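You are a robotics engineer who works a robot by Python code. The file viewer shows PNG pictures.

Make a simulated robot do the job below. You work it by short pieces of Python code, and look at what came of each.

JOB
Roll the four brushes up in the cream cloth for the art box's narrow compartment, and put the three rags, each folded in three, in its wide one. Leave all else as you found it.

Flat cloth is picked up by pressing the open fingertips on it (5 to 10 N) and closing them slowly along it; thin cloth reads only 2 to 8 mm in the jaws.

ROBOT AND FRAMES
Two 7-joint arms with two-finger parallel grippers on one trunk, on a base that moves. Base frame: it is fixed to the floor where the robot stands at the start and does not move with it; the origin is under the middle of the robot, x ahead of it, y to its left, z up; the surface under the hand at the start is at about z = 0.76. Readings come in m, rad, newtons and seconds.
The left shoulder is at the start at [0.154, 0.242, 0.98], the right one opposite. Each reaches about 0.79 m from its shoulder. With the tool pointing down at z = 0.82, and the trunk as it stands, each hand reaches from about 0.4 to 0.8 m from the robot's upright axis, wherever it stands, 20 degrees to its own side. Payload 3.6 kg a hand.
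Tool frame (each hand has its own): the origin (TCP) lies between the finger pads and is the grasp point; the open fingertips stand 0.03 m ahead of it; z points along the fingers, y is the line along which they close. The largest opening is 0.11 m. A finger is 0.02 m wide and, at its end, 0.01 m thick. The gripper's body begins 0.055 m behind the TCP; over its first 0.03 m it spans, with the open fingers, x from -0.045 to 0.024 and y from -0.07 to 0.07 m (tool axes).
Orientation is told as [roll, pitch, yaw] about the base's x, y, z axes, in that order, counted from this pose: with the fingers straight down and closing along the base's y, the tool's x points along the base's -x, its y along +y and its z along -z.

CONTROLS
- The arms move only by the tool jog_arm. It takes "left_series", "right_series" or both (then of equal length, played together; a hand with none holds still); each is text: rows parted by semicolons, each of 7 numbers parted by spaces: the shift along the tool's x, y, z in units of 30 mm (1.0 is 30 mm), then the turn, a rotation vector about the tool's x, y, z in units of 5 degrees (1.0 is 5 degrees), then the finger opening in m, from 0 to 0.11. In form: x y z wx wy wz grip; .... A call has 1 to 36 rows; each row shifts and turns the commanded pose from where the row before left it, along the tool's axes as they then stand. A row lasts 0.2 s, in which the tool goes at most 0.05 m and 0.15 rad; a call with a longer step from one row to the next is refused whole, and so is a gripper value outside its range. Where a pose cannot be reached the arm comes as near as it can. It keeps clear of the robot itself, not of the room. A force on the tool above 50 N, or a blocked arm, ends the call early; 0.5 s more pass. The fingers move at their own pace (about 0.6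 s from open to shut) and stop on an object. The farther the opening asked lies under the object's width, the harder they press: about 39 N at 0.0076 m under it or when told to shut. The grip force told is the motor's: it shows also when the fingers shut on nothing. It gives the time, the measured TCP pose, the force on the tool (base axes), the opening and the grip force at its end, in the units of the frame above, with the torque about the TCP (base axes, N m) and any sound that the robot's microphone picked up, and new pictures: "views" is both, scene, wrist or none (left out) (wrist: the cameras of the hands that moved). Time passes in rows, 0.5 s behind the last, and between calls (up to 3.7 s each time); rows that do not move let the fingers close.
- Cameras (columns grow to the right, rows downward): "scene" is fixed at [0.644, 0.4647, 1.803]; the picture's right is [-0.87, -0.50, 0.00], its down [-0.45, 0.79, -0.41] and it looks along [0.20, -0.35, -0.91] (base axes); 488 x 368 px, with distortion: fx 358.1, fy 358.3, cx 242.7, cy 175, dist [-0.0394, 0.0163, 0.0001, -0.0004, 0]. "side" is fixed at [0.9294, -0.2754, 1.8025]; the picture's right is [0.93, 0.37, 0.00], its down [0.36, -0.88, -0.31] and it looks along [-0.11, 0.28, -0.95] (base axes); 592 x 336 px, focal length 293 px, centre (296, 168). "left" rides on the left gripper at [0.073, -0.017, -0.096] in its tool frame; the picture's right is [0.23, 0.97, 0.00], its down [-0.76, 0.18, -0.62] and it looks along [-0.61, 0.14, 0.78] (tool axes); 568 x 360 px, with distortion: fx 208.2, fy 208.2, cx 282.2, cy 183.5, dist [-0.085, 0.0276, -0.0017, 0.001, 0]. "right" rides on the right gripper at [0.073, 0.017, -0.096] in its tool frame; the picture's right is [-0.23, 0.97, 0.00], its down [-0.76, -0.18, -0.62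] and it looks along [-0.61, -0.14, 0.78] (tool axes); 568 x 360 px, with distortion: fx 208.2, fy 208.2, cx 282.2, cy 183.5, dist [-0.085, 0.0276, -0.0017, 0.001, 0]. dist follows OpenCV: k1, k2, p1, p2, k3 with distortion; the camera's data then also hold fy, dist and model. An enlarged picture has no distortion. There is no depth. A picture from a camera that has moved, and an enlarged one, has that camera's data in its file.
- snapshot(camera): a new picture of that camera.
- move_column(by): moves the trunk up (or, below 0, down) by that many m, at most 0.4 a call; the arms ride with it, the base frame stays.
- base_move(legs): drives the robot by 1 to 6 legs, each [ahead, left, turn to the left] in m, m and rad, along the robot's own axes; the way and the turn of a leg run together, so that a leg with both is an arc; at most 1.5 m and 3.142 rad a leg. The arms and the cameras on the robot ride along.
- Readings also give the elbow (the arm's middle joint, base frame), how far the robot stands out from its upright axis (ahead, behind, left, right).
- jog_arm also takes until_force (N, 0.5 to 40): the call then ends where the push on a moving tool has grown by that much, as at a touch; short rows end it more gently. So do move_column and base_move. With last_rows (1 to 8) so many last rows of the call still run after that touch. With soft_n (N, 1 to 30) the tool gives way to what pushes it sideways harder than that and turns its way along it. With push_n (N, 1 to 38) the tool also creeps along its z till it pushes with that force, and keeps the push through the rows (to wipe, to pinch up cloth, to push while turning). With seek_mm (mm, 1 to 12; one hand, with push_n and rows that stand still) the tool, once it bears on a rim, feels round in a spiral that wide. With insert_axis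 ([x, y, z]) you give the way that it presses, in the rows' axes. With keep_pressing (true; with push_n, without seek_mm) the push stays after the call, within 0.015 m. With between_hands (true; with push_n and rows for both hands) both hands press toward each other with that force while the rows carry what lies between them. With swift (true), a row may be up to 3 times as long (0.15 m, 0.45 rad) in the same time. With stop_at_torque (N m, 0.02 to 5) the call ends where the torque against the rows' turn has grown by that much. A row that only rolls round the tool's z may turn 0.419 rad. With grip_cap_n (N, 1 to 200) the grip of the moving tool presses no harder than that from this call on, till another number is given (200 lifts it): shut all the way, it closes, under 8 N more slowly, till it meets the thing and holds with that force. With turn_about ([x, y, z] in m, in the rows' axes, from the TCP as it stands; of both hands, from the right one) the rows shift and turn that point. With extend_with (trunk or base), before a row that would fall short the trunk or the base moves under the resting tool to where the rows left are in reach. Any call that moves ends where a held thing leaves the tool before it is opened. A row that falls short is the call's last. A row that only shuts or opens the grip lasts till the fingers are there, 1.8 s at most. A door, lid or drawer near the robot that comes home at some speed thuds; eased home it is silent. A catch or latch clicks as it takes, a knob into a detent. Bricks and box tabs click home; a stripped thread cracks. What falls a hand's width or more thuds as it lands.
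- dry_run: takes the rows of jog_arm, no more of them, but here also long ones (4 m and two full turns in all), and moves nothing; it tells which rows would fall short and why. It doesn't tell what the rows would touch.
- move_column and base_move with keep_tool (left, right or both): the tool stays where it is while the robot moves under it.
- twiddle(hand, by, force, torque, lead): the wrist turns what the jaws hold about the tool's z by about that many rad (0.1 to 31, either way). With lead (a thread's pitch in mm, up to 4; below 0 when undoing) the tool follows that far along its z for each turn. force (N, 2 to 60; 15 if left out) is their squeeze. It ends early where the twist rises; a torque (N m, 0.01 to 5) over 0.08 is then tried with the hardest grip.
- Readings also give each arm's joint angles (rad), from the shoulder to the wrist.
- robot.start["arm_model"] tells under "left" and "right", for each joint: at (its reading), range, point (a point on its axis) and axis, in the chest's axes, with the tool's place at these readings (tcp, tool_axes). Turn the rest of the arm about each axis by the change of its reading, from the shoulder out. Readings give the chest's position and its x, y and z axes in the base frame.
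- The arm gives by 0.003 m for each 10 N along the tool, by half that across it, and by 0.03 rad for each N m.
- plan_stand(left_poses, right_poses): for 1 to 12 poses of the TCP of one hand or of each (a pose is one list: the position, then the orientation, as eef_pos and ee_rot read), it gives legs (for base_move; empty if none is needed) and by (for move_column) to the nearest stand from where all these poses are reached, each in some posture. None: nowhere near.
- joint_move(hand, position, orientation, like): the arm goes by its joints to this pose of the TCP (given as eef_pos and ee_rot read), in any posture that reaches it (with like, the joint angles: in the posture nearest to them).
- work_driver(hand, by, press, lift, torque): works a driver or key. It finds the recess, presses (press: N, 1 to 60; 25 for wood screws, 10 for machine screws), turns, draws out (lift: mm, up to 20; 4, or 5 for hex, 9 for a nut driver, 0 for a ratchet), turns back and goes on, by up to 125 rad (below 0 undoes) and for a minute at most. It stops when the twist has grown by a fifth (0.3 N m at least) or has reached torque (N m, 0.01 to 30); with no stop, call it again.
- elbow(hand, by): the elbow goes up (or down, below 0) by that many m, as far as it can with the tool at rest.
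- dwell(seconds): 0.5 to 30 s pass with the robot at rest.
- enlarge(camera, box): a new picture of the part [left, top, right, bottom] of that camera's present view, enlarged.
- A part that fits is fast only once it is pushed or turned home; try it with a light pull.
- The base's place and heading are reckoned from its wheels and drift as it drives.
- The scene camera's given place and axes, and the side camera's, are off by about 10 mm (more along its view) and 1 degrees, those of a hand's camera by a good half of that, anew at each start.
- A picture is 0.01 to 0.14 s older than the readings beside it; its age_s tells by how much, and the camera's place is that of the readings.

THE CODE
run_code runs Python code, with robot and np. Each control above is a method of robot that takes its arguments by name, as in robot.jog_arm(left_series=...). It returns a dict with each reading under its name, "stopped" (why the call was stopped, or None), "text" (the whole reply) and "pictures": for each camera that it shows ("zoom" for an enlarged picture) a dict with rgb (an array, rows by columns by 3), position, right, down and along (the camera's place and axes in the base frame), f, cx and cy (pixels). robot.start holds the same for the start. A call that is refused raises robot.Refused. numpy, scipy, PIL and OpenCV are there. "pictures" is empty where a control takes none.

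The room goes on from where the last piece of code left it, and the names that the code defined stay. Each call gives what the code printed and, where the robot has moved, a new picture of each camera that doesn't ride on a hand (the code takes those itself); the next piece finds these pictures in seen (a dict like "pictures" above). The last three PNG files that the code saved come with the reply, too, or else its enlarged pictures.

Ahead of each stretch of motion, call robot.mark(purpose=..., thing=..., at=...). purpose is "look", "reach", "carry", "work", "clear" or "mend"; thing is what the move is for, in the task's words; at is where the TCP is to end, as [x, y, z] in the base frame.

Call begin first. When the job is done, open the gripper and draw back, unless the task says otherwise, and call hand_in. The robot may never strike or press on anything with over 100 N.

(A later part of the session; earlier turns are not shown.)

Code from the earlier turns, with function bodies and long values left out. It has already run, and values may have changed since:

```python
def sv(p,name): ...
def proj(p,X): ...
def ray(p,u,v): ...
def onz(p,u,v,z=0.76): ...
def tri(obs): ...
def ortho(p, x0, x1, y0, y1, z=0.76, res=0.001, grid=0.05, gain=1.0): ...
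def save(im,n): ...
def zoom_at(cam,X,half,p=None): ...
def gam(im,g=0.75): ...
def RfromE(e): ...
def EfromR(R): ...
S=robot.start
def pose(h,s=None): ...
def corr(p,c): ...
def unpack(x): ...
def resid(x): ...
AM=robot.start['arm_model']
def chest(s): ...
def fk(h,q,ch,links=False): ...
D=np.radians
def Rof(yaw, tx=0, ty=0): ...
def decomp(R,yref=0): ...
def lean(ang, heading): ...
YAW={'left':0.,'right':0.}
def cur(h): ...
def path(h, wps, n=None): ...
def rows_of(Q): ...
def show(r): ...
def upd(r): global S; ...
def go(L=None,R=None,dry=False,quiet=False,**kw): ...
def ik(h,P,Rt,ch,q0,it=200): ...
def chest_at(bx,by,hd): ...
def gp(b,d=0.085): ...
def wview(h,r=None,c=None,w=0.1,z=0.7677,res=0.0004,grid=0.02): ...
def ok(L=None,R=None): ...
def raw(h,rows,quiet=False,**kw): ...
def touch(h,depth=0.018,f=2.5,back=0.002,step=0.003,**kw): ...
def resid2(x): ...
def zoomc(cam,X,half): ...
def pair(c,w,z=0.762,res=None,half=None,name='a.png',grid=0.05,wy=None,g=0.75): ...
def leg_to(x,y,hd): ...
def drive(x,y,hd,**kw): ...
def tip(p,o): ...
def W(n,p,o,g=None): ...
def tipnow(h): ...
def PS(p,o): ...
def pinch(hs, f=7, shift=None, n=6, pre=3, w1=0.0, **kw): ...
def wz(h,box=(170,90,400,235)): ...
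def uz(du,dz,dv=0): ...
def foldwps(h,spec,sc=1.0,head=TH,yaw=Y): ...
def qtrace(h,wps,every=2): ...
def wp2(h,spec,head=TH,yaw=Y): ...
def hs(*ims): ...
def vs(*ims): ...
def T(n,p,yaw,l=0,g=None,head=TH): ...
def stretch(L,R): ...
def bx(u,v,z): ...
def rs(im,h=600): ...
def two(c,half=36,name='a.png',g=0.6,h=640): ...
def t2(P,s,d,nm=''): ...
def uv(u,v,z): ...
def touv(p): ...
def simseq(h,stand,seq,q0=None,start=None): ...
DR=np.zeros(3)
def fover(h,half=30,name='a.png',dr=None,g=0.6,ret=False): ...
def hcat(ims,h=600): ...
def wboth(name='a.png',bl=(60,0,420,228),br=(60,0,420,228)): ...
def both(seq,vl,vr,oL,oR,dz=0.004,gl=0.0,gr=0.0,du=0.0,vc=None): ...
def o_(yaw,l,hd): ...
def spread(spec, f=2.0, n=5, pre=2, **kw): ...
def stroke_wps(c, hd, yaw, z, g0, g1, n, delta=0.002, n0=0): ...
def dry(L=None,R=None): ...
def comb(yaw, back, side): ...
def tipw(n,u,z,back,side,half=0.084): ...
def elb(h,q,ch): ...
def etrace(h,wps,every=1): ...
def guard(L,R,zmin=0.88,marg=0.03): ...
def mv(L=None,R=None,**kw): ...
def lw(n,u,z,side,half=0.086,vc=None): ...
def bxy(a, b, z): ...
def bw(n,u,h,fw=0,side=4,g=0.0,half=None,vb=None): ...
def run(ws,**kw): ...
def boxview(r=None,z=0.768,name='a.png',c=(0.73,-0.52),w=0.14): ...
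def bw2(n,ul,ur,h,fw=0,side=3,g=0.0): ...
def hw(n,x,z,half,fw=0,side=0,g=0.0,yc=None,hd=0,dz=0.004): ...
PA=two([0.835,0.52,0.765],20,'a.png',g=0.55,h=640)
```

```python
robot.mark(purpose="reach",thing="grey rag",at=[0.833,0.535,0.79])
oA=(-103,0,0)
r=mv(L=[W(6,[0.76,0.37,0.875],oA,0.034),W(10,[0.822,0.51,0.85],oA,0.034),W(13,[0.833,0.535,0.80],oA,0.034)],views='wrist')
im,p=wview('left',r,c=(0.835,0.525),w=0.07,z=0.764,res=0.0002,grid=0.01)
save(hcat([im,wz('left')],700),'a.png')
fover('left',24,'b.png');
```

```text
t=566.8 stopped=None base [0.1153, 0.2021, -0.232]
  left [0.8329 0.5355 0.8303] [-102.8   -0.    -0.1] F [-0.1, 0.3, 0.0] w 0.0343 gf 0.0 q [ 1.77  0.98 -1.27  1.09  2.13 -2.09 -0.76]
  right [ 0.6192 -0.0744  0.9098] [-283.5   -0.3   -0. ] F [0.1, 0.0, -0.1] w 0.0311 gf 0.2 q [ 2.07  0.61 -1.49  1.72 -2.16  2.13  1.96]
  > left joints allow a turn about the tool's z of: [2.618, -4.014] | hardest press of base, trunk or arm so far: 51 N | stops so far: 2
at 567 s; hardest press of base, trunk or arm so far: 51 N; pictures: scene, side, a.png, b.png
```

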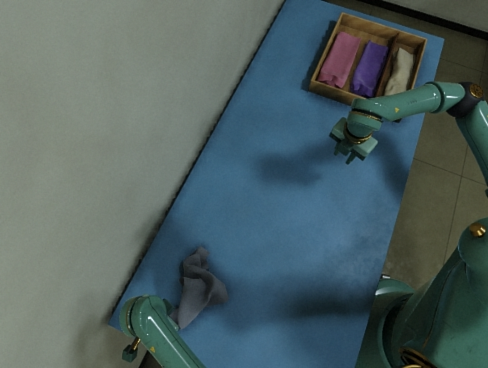

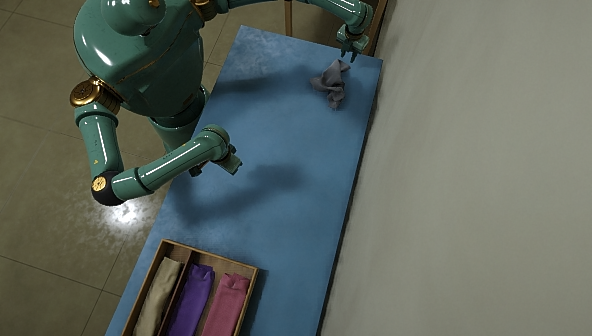

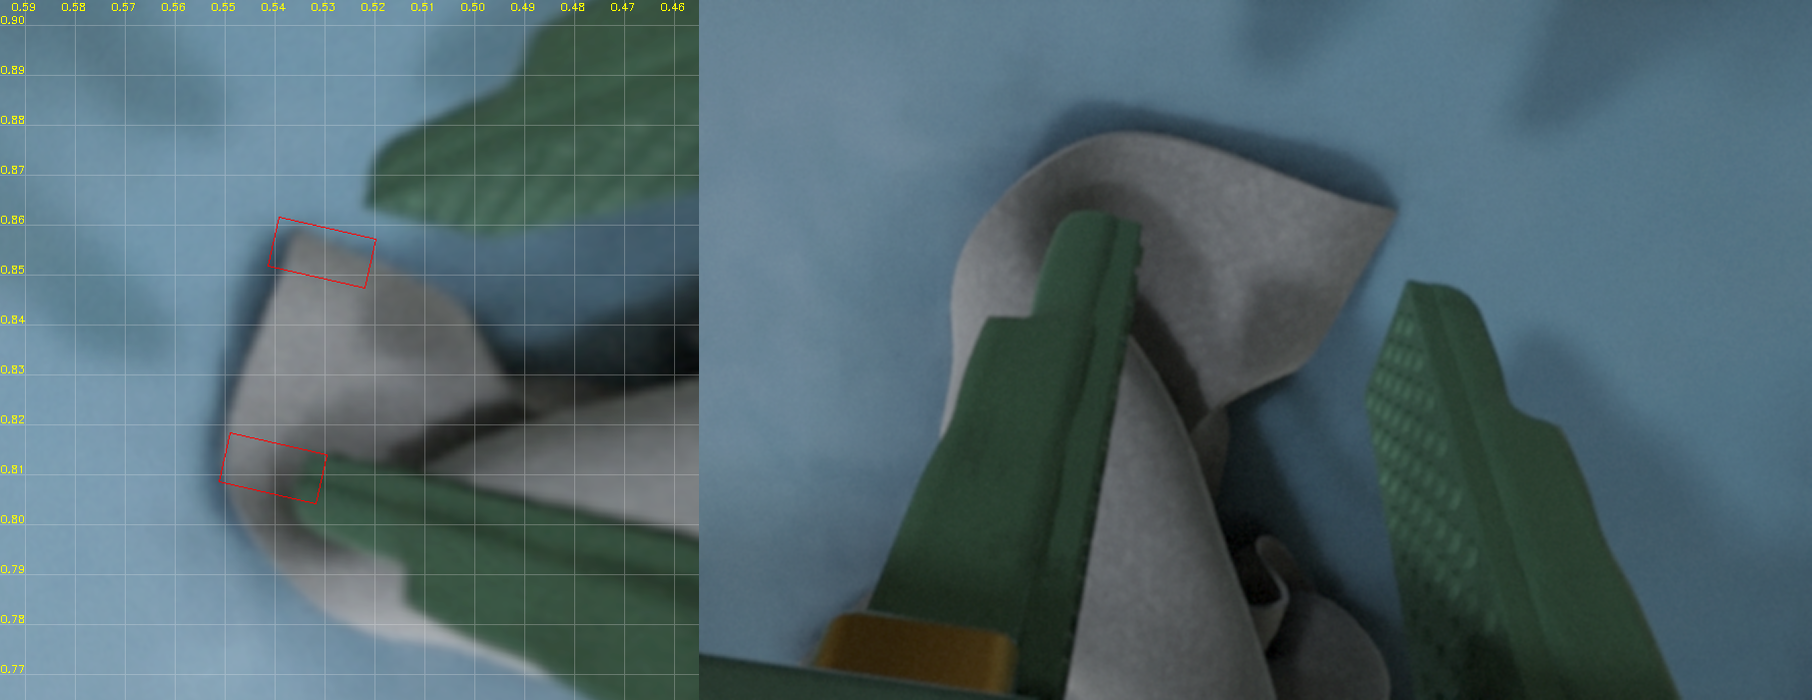

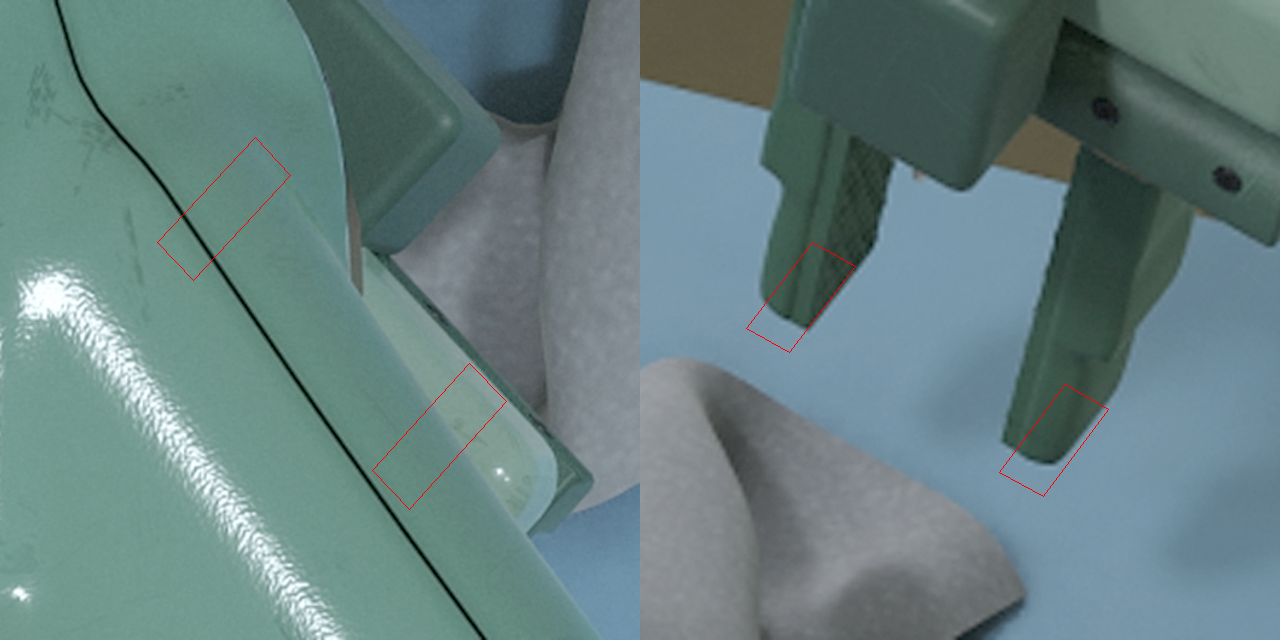

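```python
robot.mark(purpose="reach",thing="grey rag",at=[0.831,0.538,0.788])
oA=(-104,0,0)
r=mv(L=[W(3,[0.831,0.538,0.772],oA,0.034),W(5,[0.831,0.538,0.7615],oA,0.034)])
r=pinch(['left'],f=7,pre=3,n=9,views='wrist')
print(tipnow('left'))
a,b=two([0.83,0.535,0.775],22,'b.png',g=0.55)
save(hcat([wz('left'),gam(b['rgb'],0.55)],640),'a.png')
```

```text
t=568.5 stopped=None base [0.1153, 0.2021, -0.232]
  left [0.8315 0.5375 0.7922] [-104.     0.1   -0. ] F [-0.1, -0.2, -0.1] w 0.0332 gf 0.1 q [ 1.69  0.99 -1.25  1.1   2.05 -1.98 -0.84]
  right [ 0.6193 -0.0745  0.9097] [-283.5   -0.3   -0. ] F [0.1, 0.0, -0.3] w 0.0311 gf 0.0 q [ 2.07  0.61 -1.49  1.72 -2.16  2.13  1.96]
  > left joints allow a turn about the tool's z of: [2.269, -4.014] | hardest press of base, trunk or arm so far: 51 N | stops so far: 2
t=573.3 stopped=None base [0.1154, 0.2021, -0.232]
  left [0.8313 0.5372 0.7867] [-104.4   -0.3    0.1] F [-0.3, -0.8, 6.9] w 0.0022 gf 38.9 q [ 1.67  0.98 -1.25  1.08  2.05 -1.97 -0.87]
  right [ 0.6184 -0.0747  0.9102] [-283.5   -0.3   -0. ] F [0.1, 0.2, -0.1] w 0.0311 gf 0.0 q [ 2.07  0.61 -1.49  1.72 -2.16  2.13  1.96]
  > left joints allow a turn about the tool's z of: [2.269, -4.014] | hardest press of base, trunk or arm so far: 51 N | stops so far: 2
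[0.8313 0.5371 0.7567]
at 573 s; hardest press of base, trunk or arm so far: 51 N; pictures: scene, side, b.png, a.png
```

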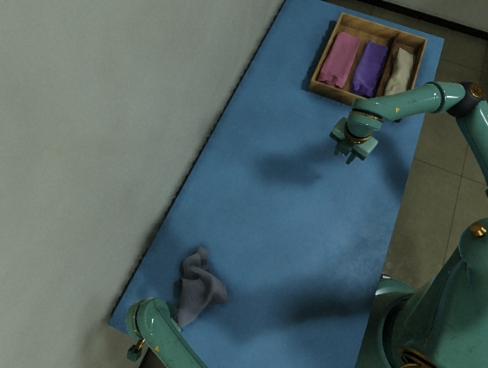

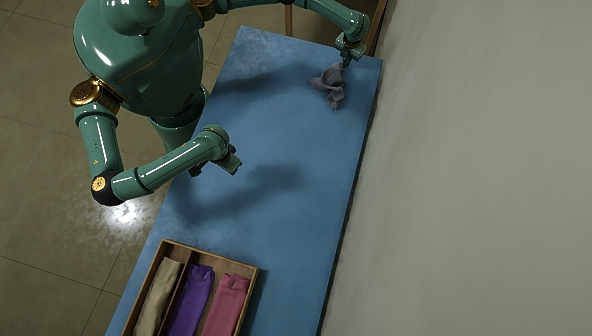

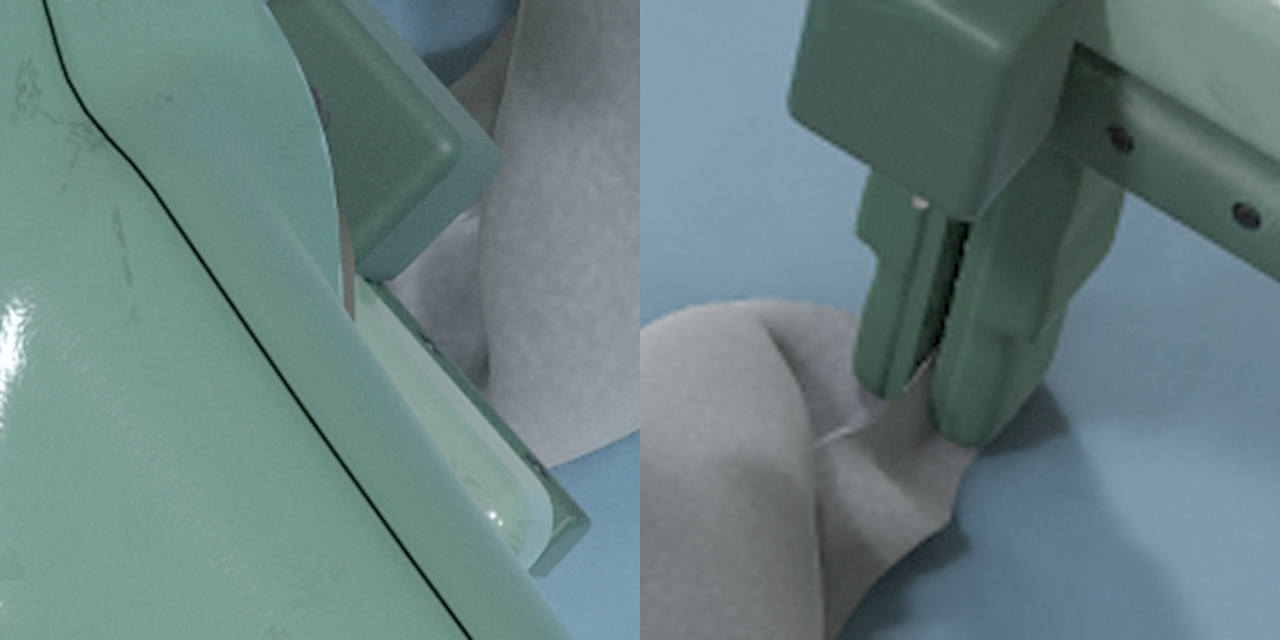

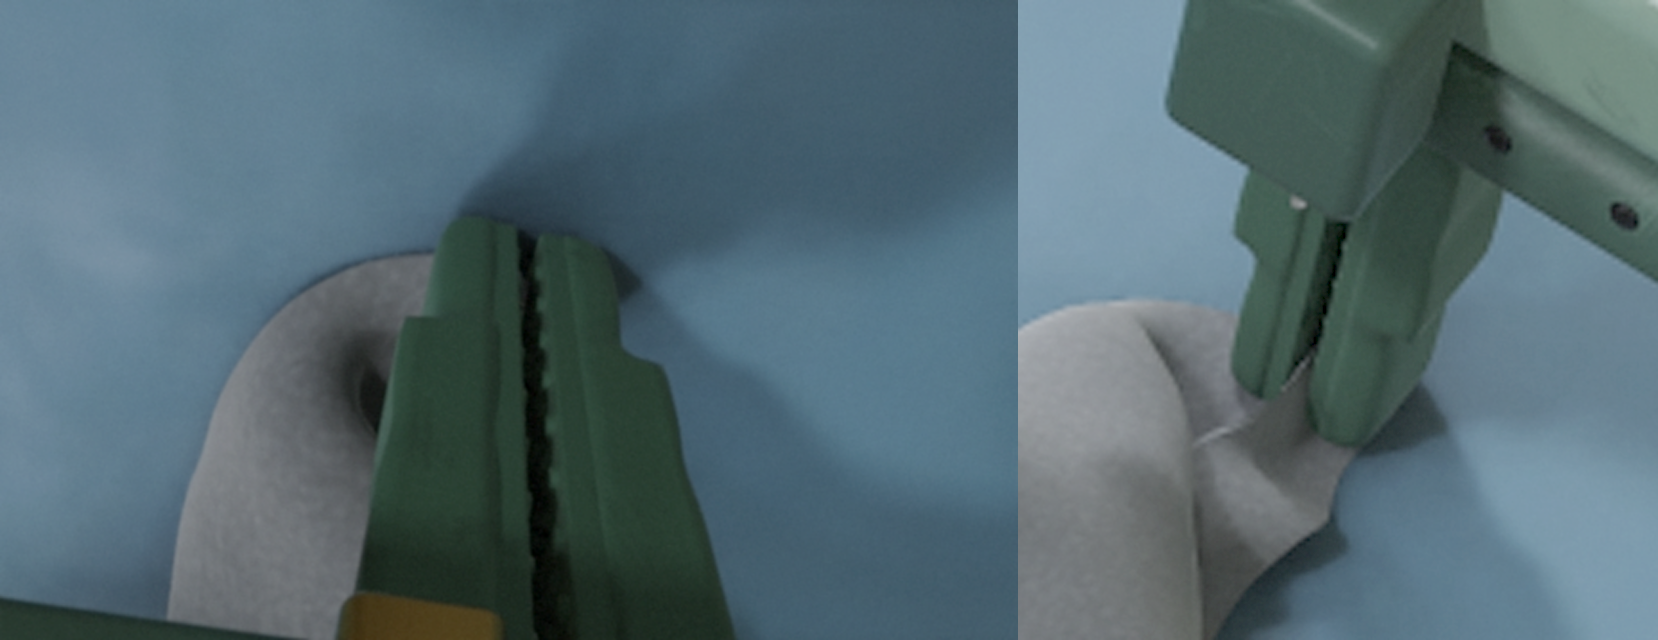

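```python
B0=np.array(S['robot x, y, heading']); HD=np.degrees(B0[2])
def loc(a,l,z): 
    c,s=np.cos(B0[2]),np.sin(B0[2]); return np.array([B0[0]+a*c-l*s,B0[1]+a*s+l*c,z])
def toloc(p):
    c,s=np.cos(B0[2]),np.sin(B0[2]); d=np.array(p[:2])-B0[:2]; return np.array([d[0]*c+d[1]*s,-d[0]*s+d[1]*c])
def ori(yaw,fw=0,side=0): # side>0: fingers point to the robot's right
    return (HD+yaw,*(np.array(lean(fw,HD))+lean(side,HD-90)))
print(AM['left']['range'])
def margin(h,w):
    lo,hi=np.array(AM[h]['range']).T; q=np.array(S[h+'_joint angles']); ez=9; mg=9; em=0
    for v in path(h,w,w[-1][0]):
        q,e1,e2=ik(h,v[:3],Rof(*v[3:6]),chest(S),q); ez=min(ez,elb(h,q,chest(S))[2]); m=np.minimum(q-lo,hi-q); em=max(em,e1)
        if m.min()<mg: mg=m.min(); jm=int(m.argmin())+1
    return round(ez,3),round(mg,3),jm,round(em,4),q.round(2)
for (a,l,z,fw,sd) in [(0.45,0.08,1.12,14,14),(0.45,0.08,1.12,25,25),(0.48,0.08,1.12,30,30),(0.48,0.08,1.12,20,35),(0.48,0.08,1.12,35,15),(0.45,0.05,1.12,20,40)]:
    w=[W(4,[0.815,0.515,0.85],ori(-90,4,2),0),W(9,[0.74,0.42,0.99],ori(-90,fw*0.6,sd*0.5),0),W(17,loc(a,l,z),ori(-90,fw,sd),0)]
    print((a,l,z,fw,sd),margin('left',w))
```

```text
[[-1.15192, 2.96706], [-0.40143, 2.56563], [-2.56563, 2.56563], [0.03491, 2.51327], [-2.86234, 2.86234], [-2.86234, 2.86234], [-3.00197, 3.00197]]
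(0.45, 0.08, 1.12, 14, 14) (np.float64(0.971), np.float64(0.017), 5, np.float64(0.0001), array([ 2.62,  0.57, -1.33,  1.77,  2.84, -2.1 ,  0.54]))
(0.45, 0.08, 1.12, 25, 25) (np.float64(0.971), np.float64(0.244), 5, np.float64(0.0001), array([ 2.5 ,  0.7 , -1.16,  2.  ,  2.55, -1.88,  0.53]))
(0.48, 0.08, 1.12, 30, 30) (np.float64(0.971), np.float64(0.34), 5, np.float64(0.0001), array([ 2.39,  0.74, -1.11,  2.03,  2.37, -1.78,  0.45]))
(0.48, 0.08, 1.12, 20, 35) (np.float64(0.971), np.float64(0.19), 5, np.float64(0.0001), array([ 2.35,  0.76, -1.11,  1.92,  2.51, -1.74,  0.34]))
(0.48, 0.08, 1.12, 35, 15) (np.float64(0.971), np.float64(0.396), 5, np.float64(0.0001), array([ 2.54,  0.61, -1.22,  2.  ,  2.43, -2.02,  0.6 ]))
(0.45, 0.05, 1.12, 20, 40) (np.float64(0.971), np.float64(0.184), 5, np.float64(0.0002), array([ 2.35,  0.75, -1.09,  2.04,  2.44, -1.6 ,  0.42]))
at 573 s; hardest press of base, trunk or arm so far: 51 N; pictures: none, as the robot has not moved
```

```python
robot.mark(purpose="carry",thing="grey rag",at=list(loc(0.44,0.08,1.15).round(3)))
w=[W(4,[0.815,0.515,0.85],ori(-90,4,2),0),W(9,[0.74,0.42,0.99],ori(-90,15,9),0),W(19,loc(0.45,0.08,1.12),ori(-90,25,15),0)]
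print(margin('left',w))
r=mv(L=w,views='wrist')
c=loc(0.45,0.06,0.94)
PHg=two(c,75,'a.png',g=0.6)
save(gam(r['pictures']['left']['rgb']),'b.png')
```

```text
(np.float64(0.971), np.float64(0.204), 5, np.float64(0.0001), array([ 2.6 ,  0.61, -1.26,  1.93,  2.65, -2.04,  0.6 ]))
t=577.5 stopped=None base [0.1153, 0.2021, -0.232]
  left [0.5619 0.1833 1.1402] [-103.3  -19.9  -20.9] F [0.1, 0.3, -0.5] w 0.0022 gf 38.8 q [ 2.59  0.6  -1.26  1.94  2.64 -2.04  0.61]
  right [ 0.6189 -0.0744  0.91  ] [-283.5   -0.3   -0. ] F [0.2, 0.0, -0.1] w 0.0311 gf 0.0 q [ 2.07  0.61 -1.49  1.72 -2.16  2.13  1.96]
  > left joints allow a turn about the tool's z of: [4.014, -2.618] | hardest press of base, trunk or arm so far: 51 N | stops so far: 2
at 579 s; hardest press of base, trunk or arm so far: 51 N; pictures: scene, side, a.png, b.png
```

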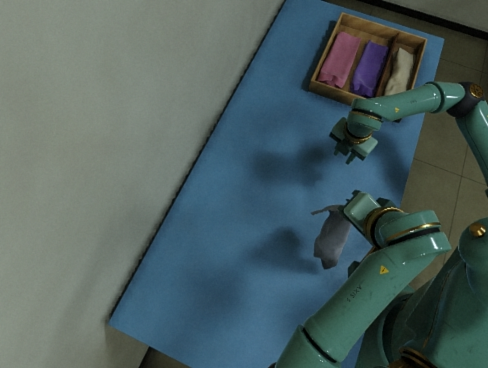

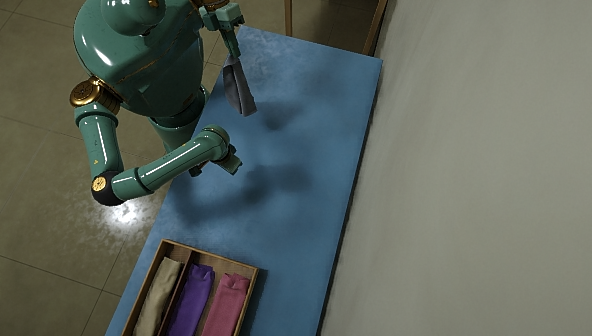

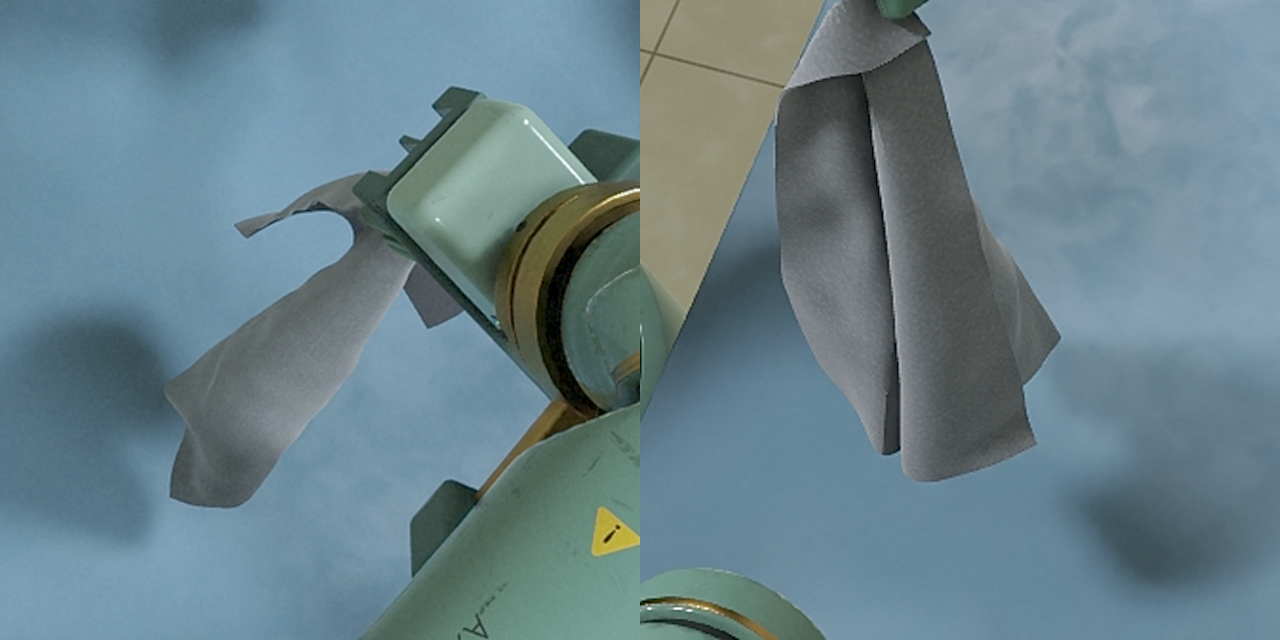

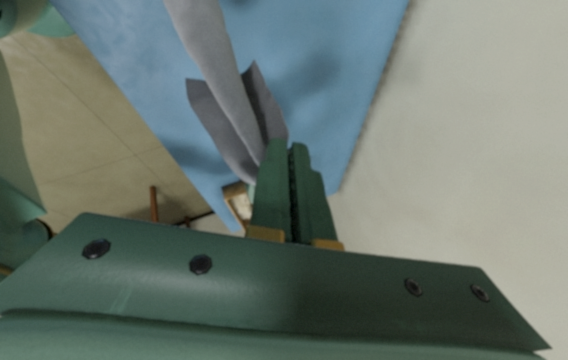

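```python
c=loc(0.45,0.06,0.94)
PHg=two(c,75,'a.png',g=0.6)
pl=robot.snapshot(camera='left')['pictures']['left']
zl=robot.enlarge(camera='left',box=[100,0,420,203])['pictures']['zoom']
pr=robot.snapshot(camera='right')['pictures']['right']
save(hcat([gam(zl['rgb']),gam(pr['rgb'])],480),'b.png')
```

```text
at 584 s; hardest press of base, trunk or arm so far: 51 N; pictures: a.png, b.png
```

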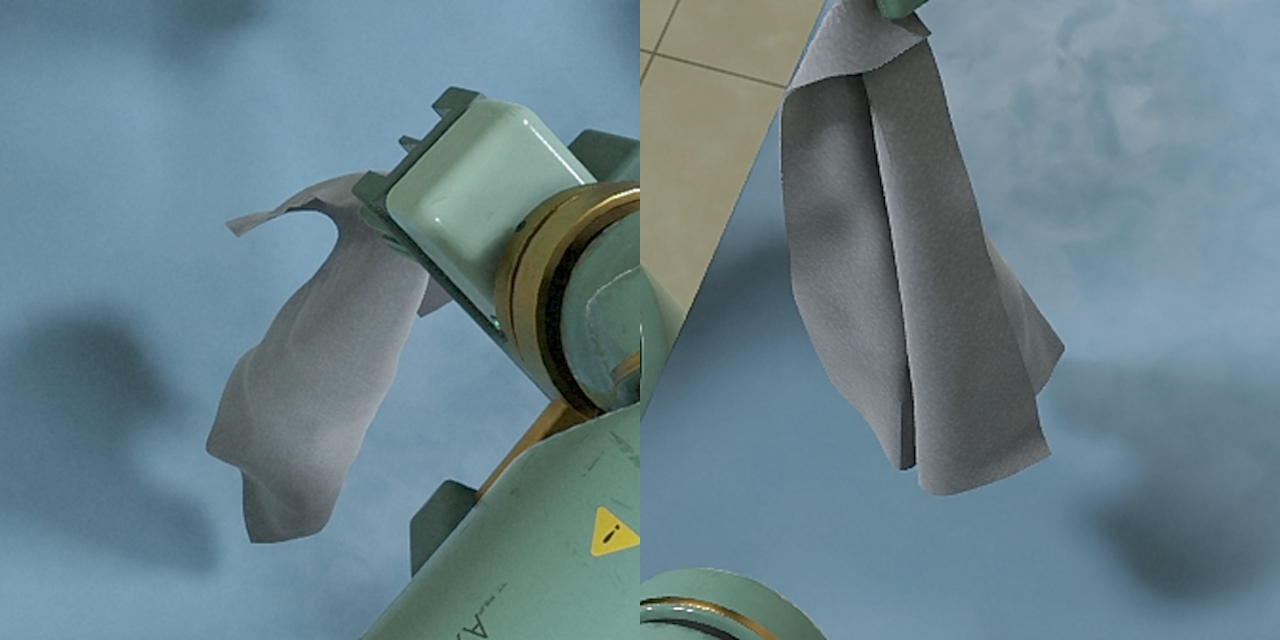

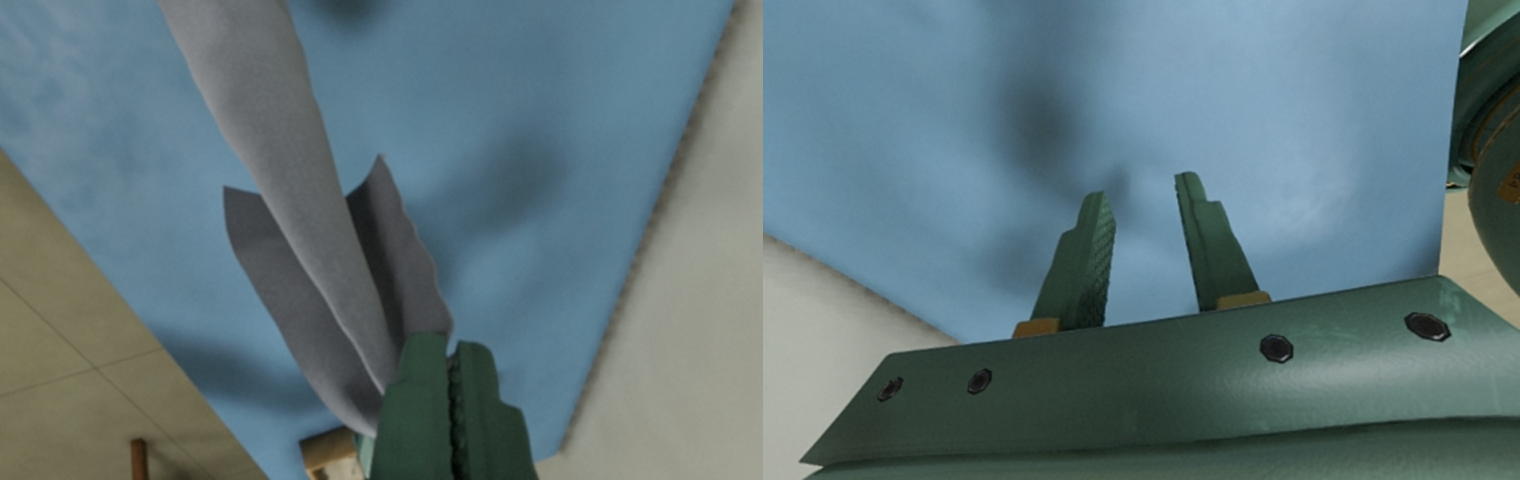

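```python
PHg=two(c,75,'a.png',g=0.6)
zl=robot.enlarge(camera='left',box=[100,0,420,203])['pictures']['zoom']
save(gam(zl['rgb']),'b.png')
for nm,s,d in [('Q',(226,222),(1050,455)),('Q2',(238,237),(1038,400)),('bot',(207,448),(1064,347)),('x',(250,542),(1064,347)),('y',(250,542),(905,468)),('P',(420,317),(795,295))]:
    X=t2(PHg,s,d,nm); print('   local',toloc(X).round(3))
```

```text
Q [0.6168 0.129  0.9166] [0.0003 0.0003]
   local [0.505 0.044]
Q2 [0.6095 0.1406 0.9373] [0.0001 0.0001]
   local [0.495 0.054]
bot [0.5764 0.2107 0.8479] [0.001 0.001]
   local [0.447 0.114]
x [0.5463 0.2333 0.797 ] [0.013 0.013]
   local [0.412 0.129]
y [0.5028 0.1967 0.7049] [0.0232 0.0232]
   local [0.378 0.084]
P [0.518  0.1391 0.9594] [0.0089 0.0089]
   local [0.406 0.031]
at 584 s; hardest press of base, trunk or arm so far: 51 N; pictures: a.png, b.png
```

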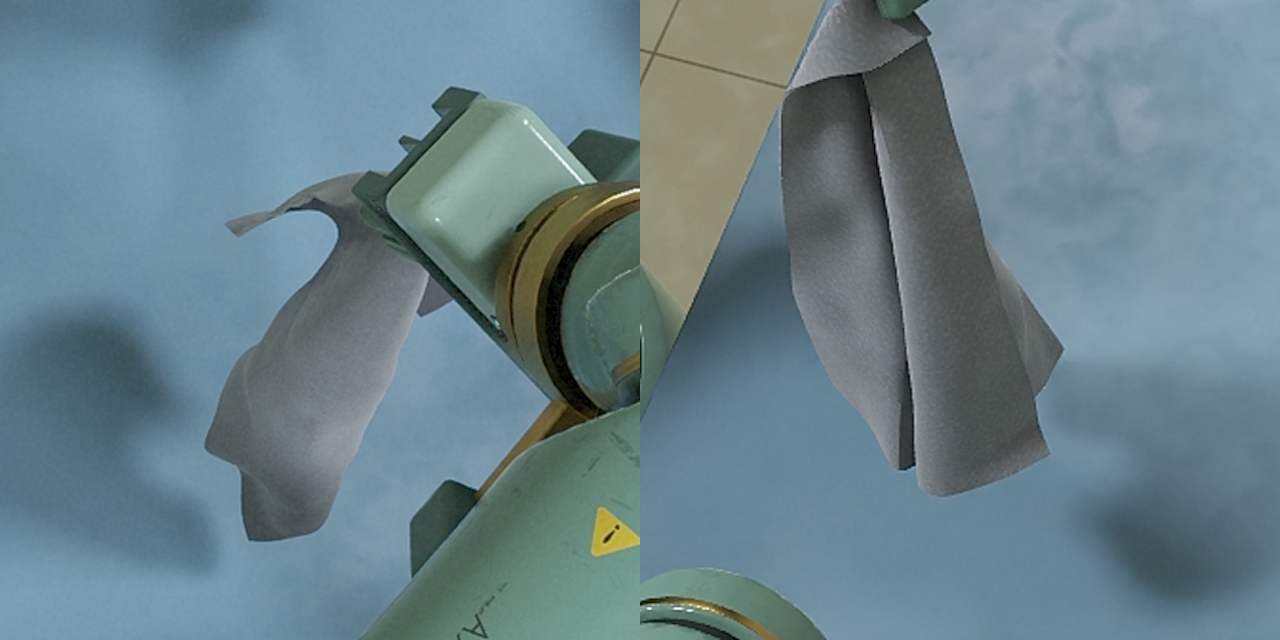

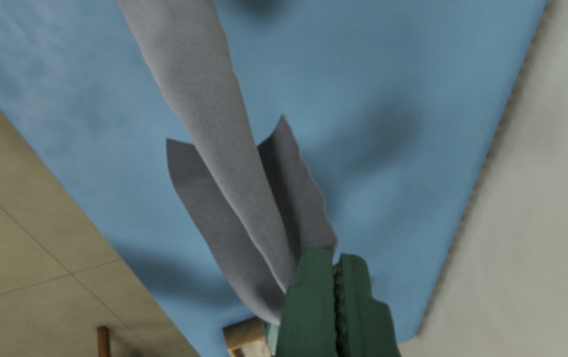

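```python
for nm,a,b in [('Q',(283,114),(226,222)),('R',(167,139),(420,317))]:
    X,e=tri([(zl,*a),(PHg[0],*b)]); print(nm,X.round(4),toloc(X).round(3),np.round(e,4), 'side px',proj(PHg[1],X[None])[0].round()+[640,0])
for px in [(207,448),(250,542),(325,532)]:
    d=ray(PHg[0],*px); p0=np.array(PHg[0]['position'])
    for z in (0.85,0.88,0.91,0.94,0.97):
        X=p0+d*(z-p0[2])/d[2]; print(px,z,toloc(X).round(3),'dist',np.linalg.norm(X-tipnow('left')).round(3),proj(PHg[1],X[None])[0].round()+[640,0])
z2=zoomc('side',loc(0.45,0.06,1.03),45); save(gam(z2['rgb'],0.55),'a.png')
```

```text
Q [0.617  0.1246 0.8997] [0.506 0.04 ] [0.0021 0.0021] side px [1050.  484.]
R [0.5194 0.1236 0.9076] [0.411 0.017] [0.0002 0.0002] side px [832. 398.]
(207, 448) 0.85 [0.446 0.114] dist 0.267 [1059.  343.]
(207, 448) 0.88 [0.446 0.123] dist 0.238 [1063.  293.]
(207, 448) 0.91 [0.446 0.131] dist 0.211 [1066.  241.]
(207, 448) 0.94 [0.446 0.139] dist 0.185 [1070.  186.]
(207, 448) 0.97 [0.447 0.147] dist 0.16 [1073.  128.]
(250, 542) 0.85 [0.404 0.135] dist 0.274 [1014.  262.]
(250, 542) 0.88 [0.405 0.143] dist 0.247 [1017.  213.]
(250, 542) 0.91 [0.407 0.15 ] dist 0.221 [1021.  162.]
(250, 542) 0.94 [0.408 0.158] dist 0.197 [1025.  108.]
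(250, 542) 0.97 [0.41  0.166] dist 0.174 [1029.   51.]
(325, 532) 0.85 [0.381 0.108] dist 0.275 [935. 280.]
(325, 532) 0.88 [0.383 0.116] dist 0.247 [939. 231.]
(325, 532) 0.91 [0.385 0.125] dist 0.22 [944. 179.]
(325, 532) 0.94 [0.387 0.133] dist 0.194 [948. 125.]
(325, 532) 0.97 [0.39  0.142] dist 0.169 [953.  68.]
at 584 s; hardest press of base, trunk or arm so far: 51 N; pictures: a.png
```

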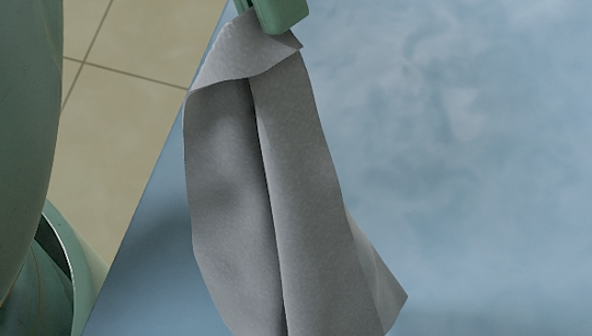

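```python
robot.mark(purpose="work",thing="grey rag",at=list(loc(0.68,0.26,0.80).round(3)))
w=[W(12,loc(0.44,0.05,1.105),ori(-12,25,10),0)]
print(margin('left',w))
r=mv(L=w)
```

```text
(np.float64(1.186), np.float64(0.048), 1, np.float64(0.0001), array([ 2.92,  0.5 , -1.64,  1.92,  2.66, -1.72,  1.77]))
t=586.9 stopped=None base [0.1153, 0.2021, -0.232]
  left [0.5443 0.1568 1.1307] [-25.2 -15.1 -22.1] F [0.2, 0.1, -0.3] w 0.0022 gf 39.1 q [ 2.7   0.49 -1.39  1.92  2.65 -1.97  1.99]
  right [ 0.6191 -0.0747  0.9093] [-283.5   -0.3   -0. ] F [0.0, -0.1, -0.2] w 0.0311 gf 0.1 q [ 2.07  0.61 -1.49  1.72 -2.16  2.13  1.96]
  > left joints allow a turn about the tool's z of: [5.411, -1.222] | hardest press of base, trunk or arm so far: 51 N | stops so far: 2
at 587 s; hardest press of base, trunk or arm so far: 51 N; pictures: scene, side
```

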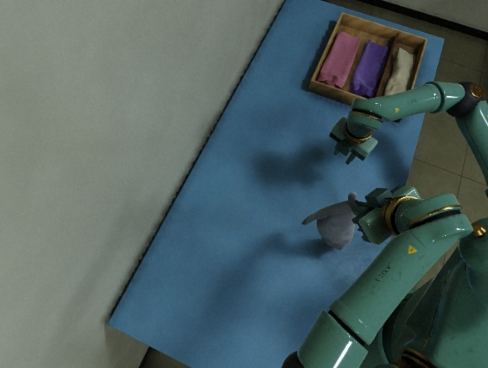

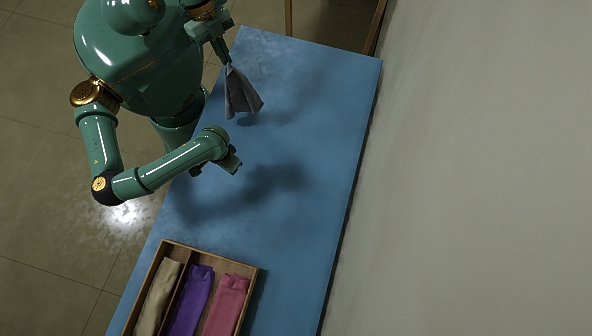

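```python
c=loc(0.44,0.04,0.93)
PHg=two(c,75,'a.png',g=0.6)
zl=robot.enlarge(camera='left',box=[60,0,500,279])['pictures']['zoom']
save(gam(zl['rgb']),'b.png')
```

```text
at 588 s; hardest press of base, trunk or arm so far: 51 N; pictures: a.png, b.png
```

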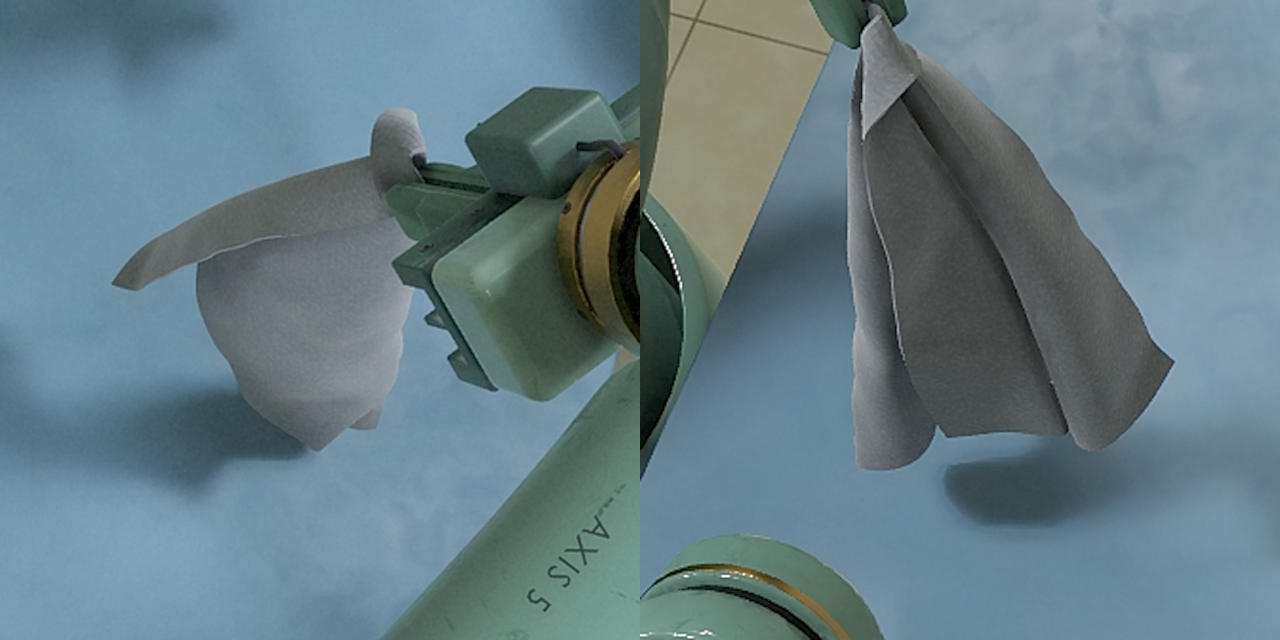

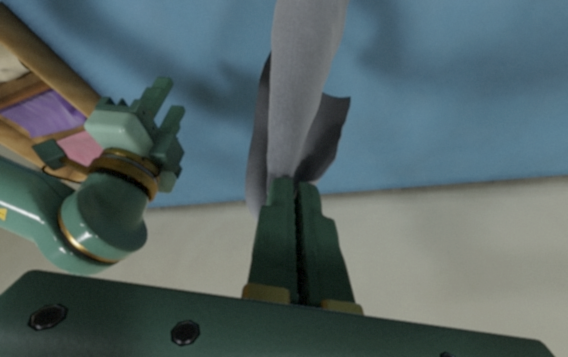

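```python
PHg=two(c,75,'a.png',g=0.6)
zl=robot.enlarge(camera='left',box=[200,0,400,180])['pictures']['zoom']
save(gam(zl['rgb']),'b.png')
X=t2(PHg,(112,284),(1174,361),'P'); print(toloc(X).round(3))
def scan(p,px,q,zs,off=0):
    d=ray(p,*px); p0=np.array(p['position'])
    for z in zs:
        X=p0+d*(z-p0[2])/d[2]; print(px,z,toloc(X).round(3),'dist',np.linalg.norm(X-tipnow('left')).round(3),proj(q,X[None])[0].round()+[off,0])
scan(PHg[1],(947-640,437),PHg[0],(0.87,0.89,0.91))
scan(PHg[1],(858-640,468),PHg[0],(0.78,0.81,0.84,0.87))
scan(PHg[1],(1090-640,448),PHg[0],(0.81,0.84,0.87))
scan(PHg[0],(318,450),PHg[1],(0.78,0.81,0.84),640)
scan(PHg[0],(377,428),PHg[1],(0.78,0.81,0.84),640)
```

```text
P [0.6366 0.1678 0.9156] [0.0001 0.0001]
[0.515 0.086]
(307, 437) 0.87 [0.439 0.019] dist 0.236 [309. 315.]
(307, 437) 0.89 [0.448 0.013] dist 0.217 [310. 281.]
(307, 437) 0.91 [0.458 0.007] dist 0.199 [312. 246.]
(218, 468) 0.78 [0.371 0.011] dist 0.333 [383. 435.]
(218, 468) 0.81 [0.387 0.002] dist 0.303 [384. 390.]
(218, 468) 0.84 [ 0.402 -0.006] dist 0.272 [385. 344.]
(218, 468) 0.87 [ 0.417 -0.014] dist 0.244 [387. 295.]
(450, 448) 0.81 [0.466 0.071] dist 0.296 [175. 384.]
(450, 448) 0.84 [0.479 0.061] dist 0.267 [179. 337.]
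(450, 448) 0.87 [0.492 0.051] dist 0.239 [182. 289.]
(318, 450) 0.78 [0.391 0.039] dist 0.328 [930. 445.]
(318, 450) 0.81 [0.393 0.049] dist 0.298 [934. 400.]
(318, 450) 0.84 [0.395 0.059] dist 0.268 [938. 353.]
(377, 428) 0.78 [0.376 0.01 ] dist 0.333 [864. 474.]
(377, 428) 0.81 [0.378 0.02 ] dist 0.302 [868. 429.]
(377, 428) 0.84 [0.38  0.031] dist 0.271 [872. 382.]
at 588 s; hardest press of base, trunk or arm so far: 51 N; pictures: a.png, b.png
```

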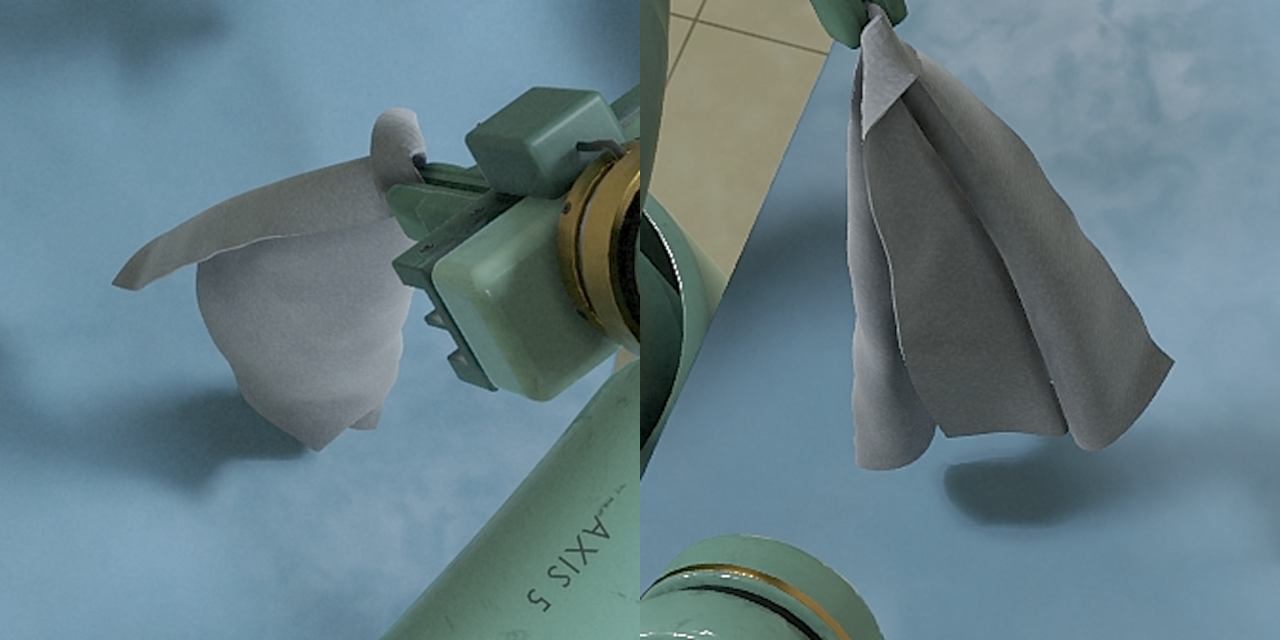

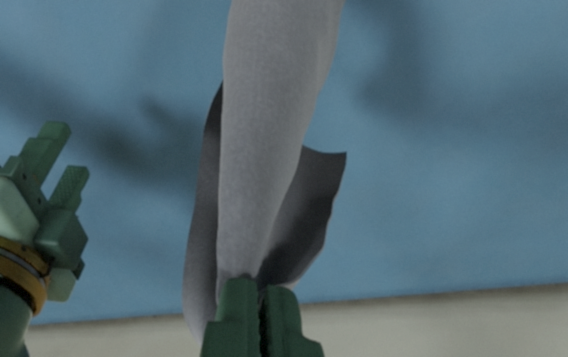

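```python
robot.mark(purpose="work",thing="grey rag",at=list(loc(0.69,0.225,0.82).round(3)))
d=D(35); e=np.array([np.cos(d),np.sin(d)]); s0=np.array([0.44,0.05])
def lp(s,z): return loc(*(s0+s*e),z)
w=[W(3,lp(0.035,1.075),ori(-12,23,8),0),W(8,lp(0.12,0.98),ori(-12,16,3),0),W(13,lp(0.21,0.875),ori(-15,10,0),0),W(17,lp(0.275,0.805),ori(-25,5,0),0),W(20,lp(0.305,0.79),ori(-35,3,0),0)]
print(margin('left',w))
r=mv(L=w)
cc=lp(0.16,0.765)
pair(cc[:2],0.2,name='a.png',g=0.6); PG=two(cc,80,'b.png',g=0.55)
```

```text
(np.float64(0.988), np.float64(0.218), 5, np.float64(0.0001), array([ 1.82,  0.49, -1.39,  1.11,  2.05, -1.98,  0.64]))
t=592.2 stopped=None base [0.1153, 0.2021, -0.232]
  left [0.836  0.2617 0.8196] [-48.2  -1.2  -2.7] F [-0.3, 0.0, -0.1] w 0.0022 gf 38.6 q [ 1.83  0.5  -1.4   1.11  2.06 -1.96  0.63]
  right [ 0.6191 -0.0746  0.9096] [-283.5   -0.3   -0. ] F [-0.1, 0.0, -0.1] w 0.0311 gf 0.0 q [ 2.07  0.61 -1.49  1.72 -2.16  2.13  1.96]
  > left joints allow a turn about the tool's z of: [3.84, -2.793] | hardest press of base, trunk or arm so far: 51 N | stops so far: 2
at 592 s; hardest press of base, trunk or arm so far: 51 N; pictures: scene, side, a.png, b.png
```

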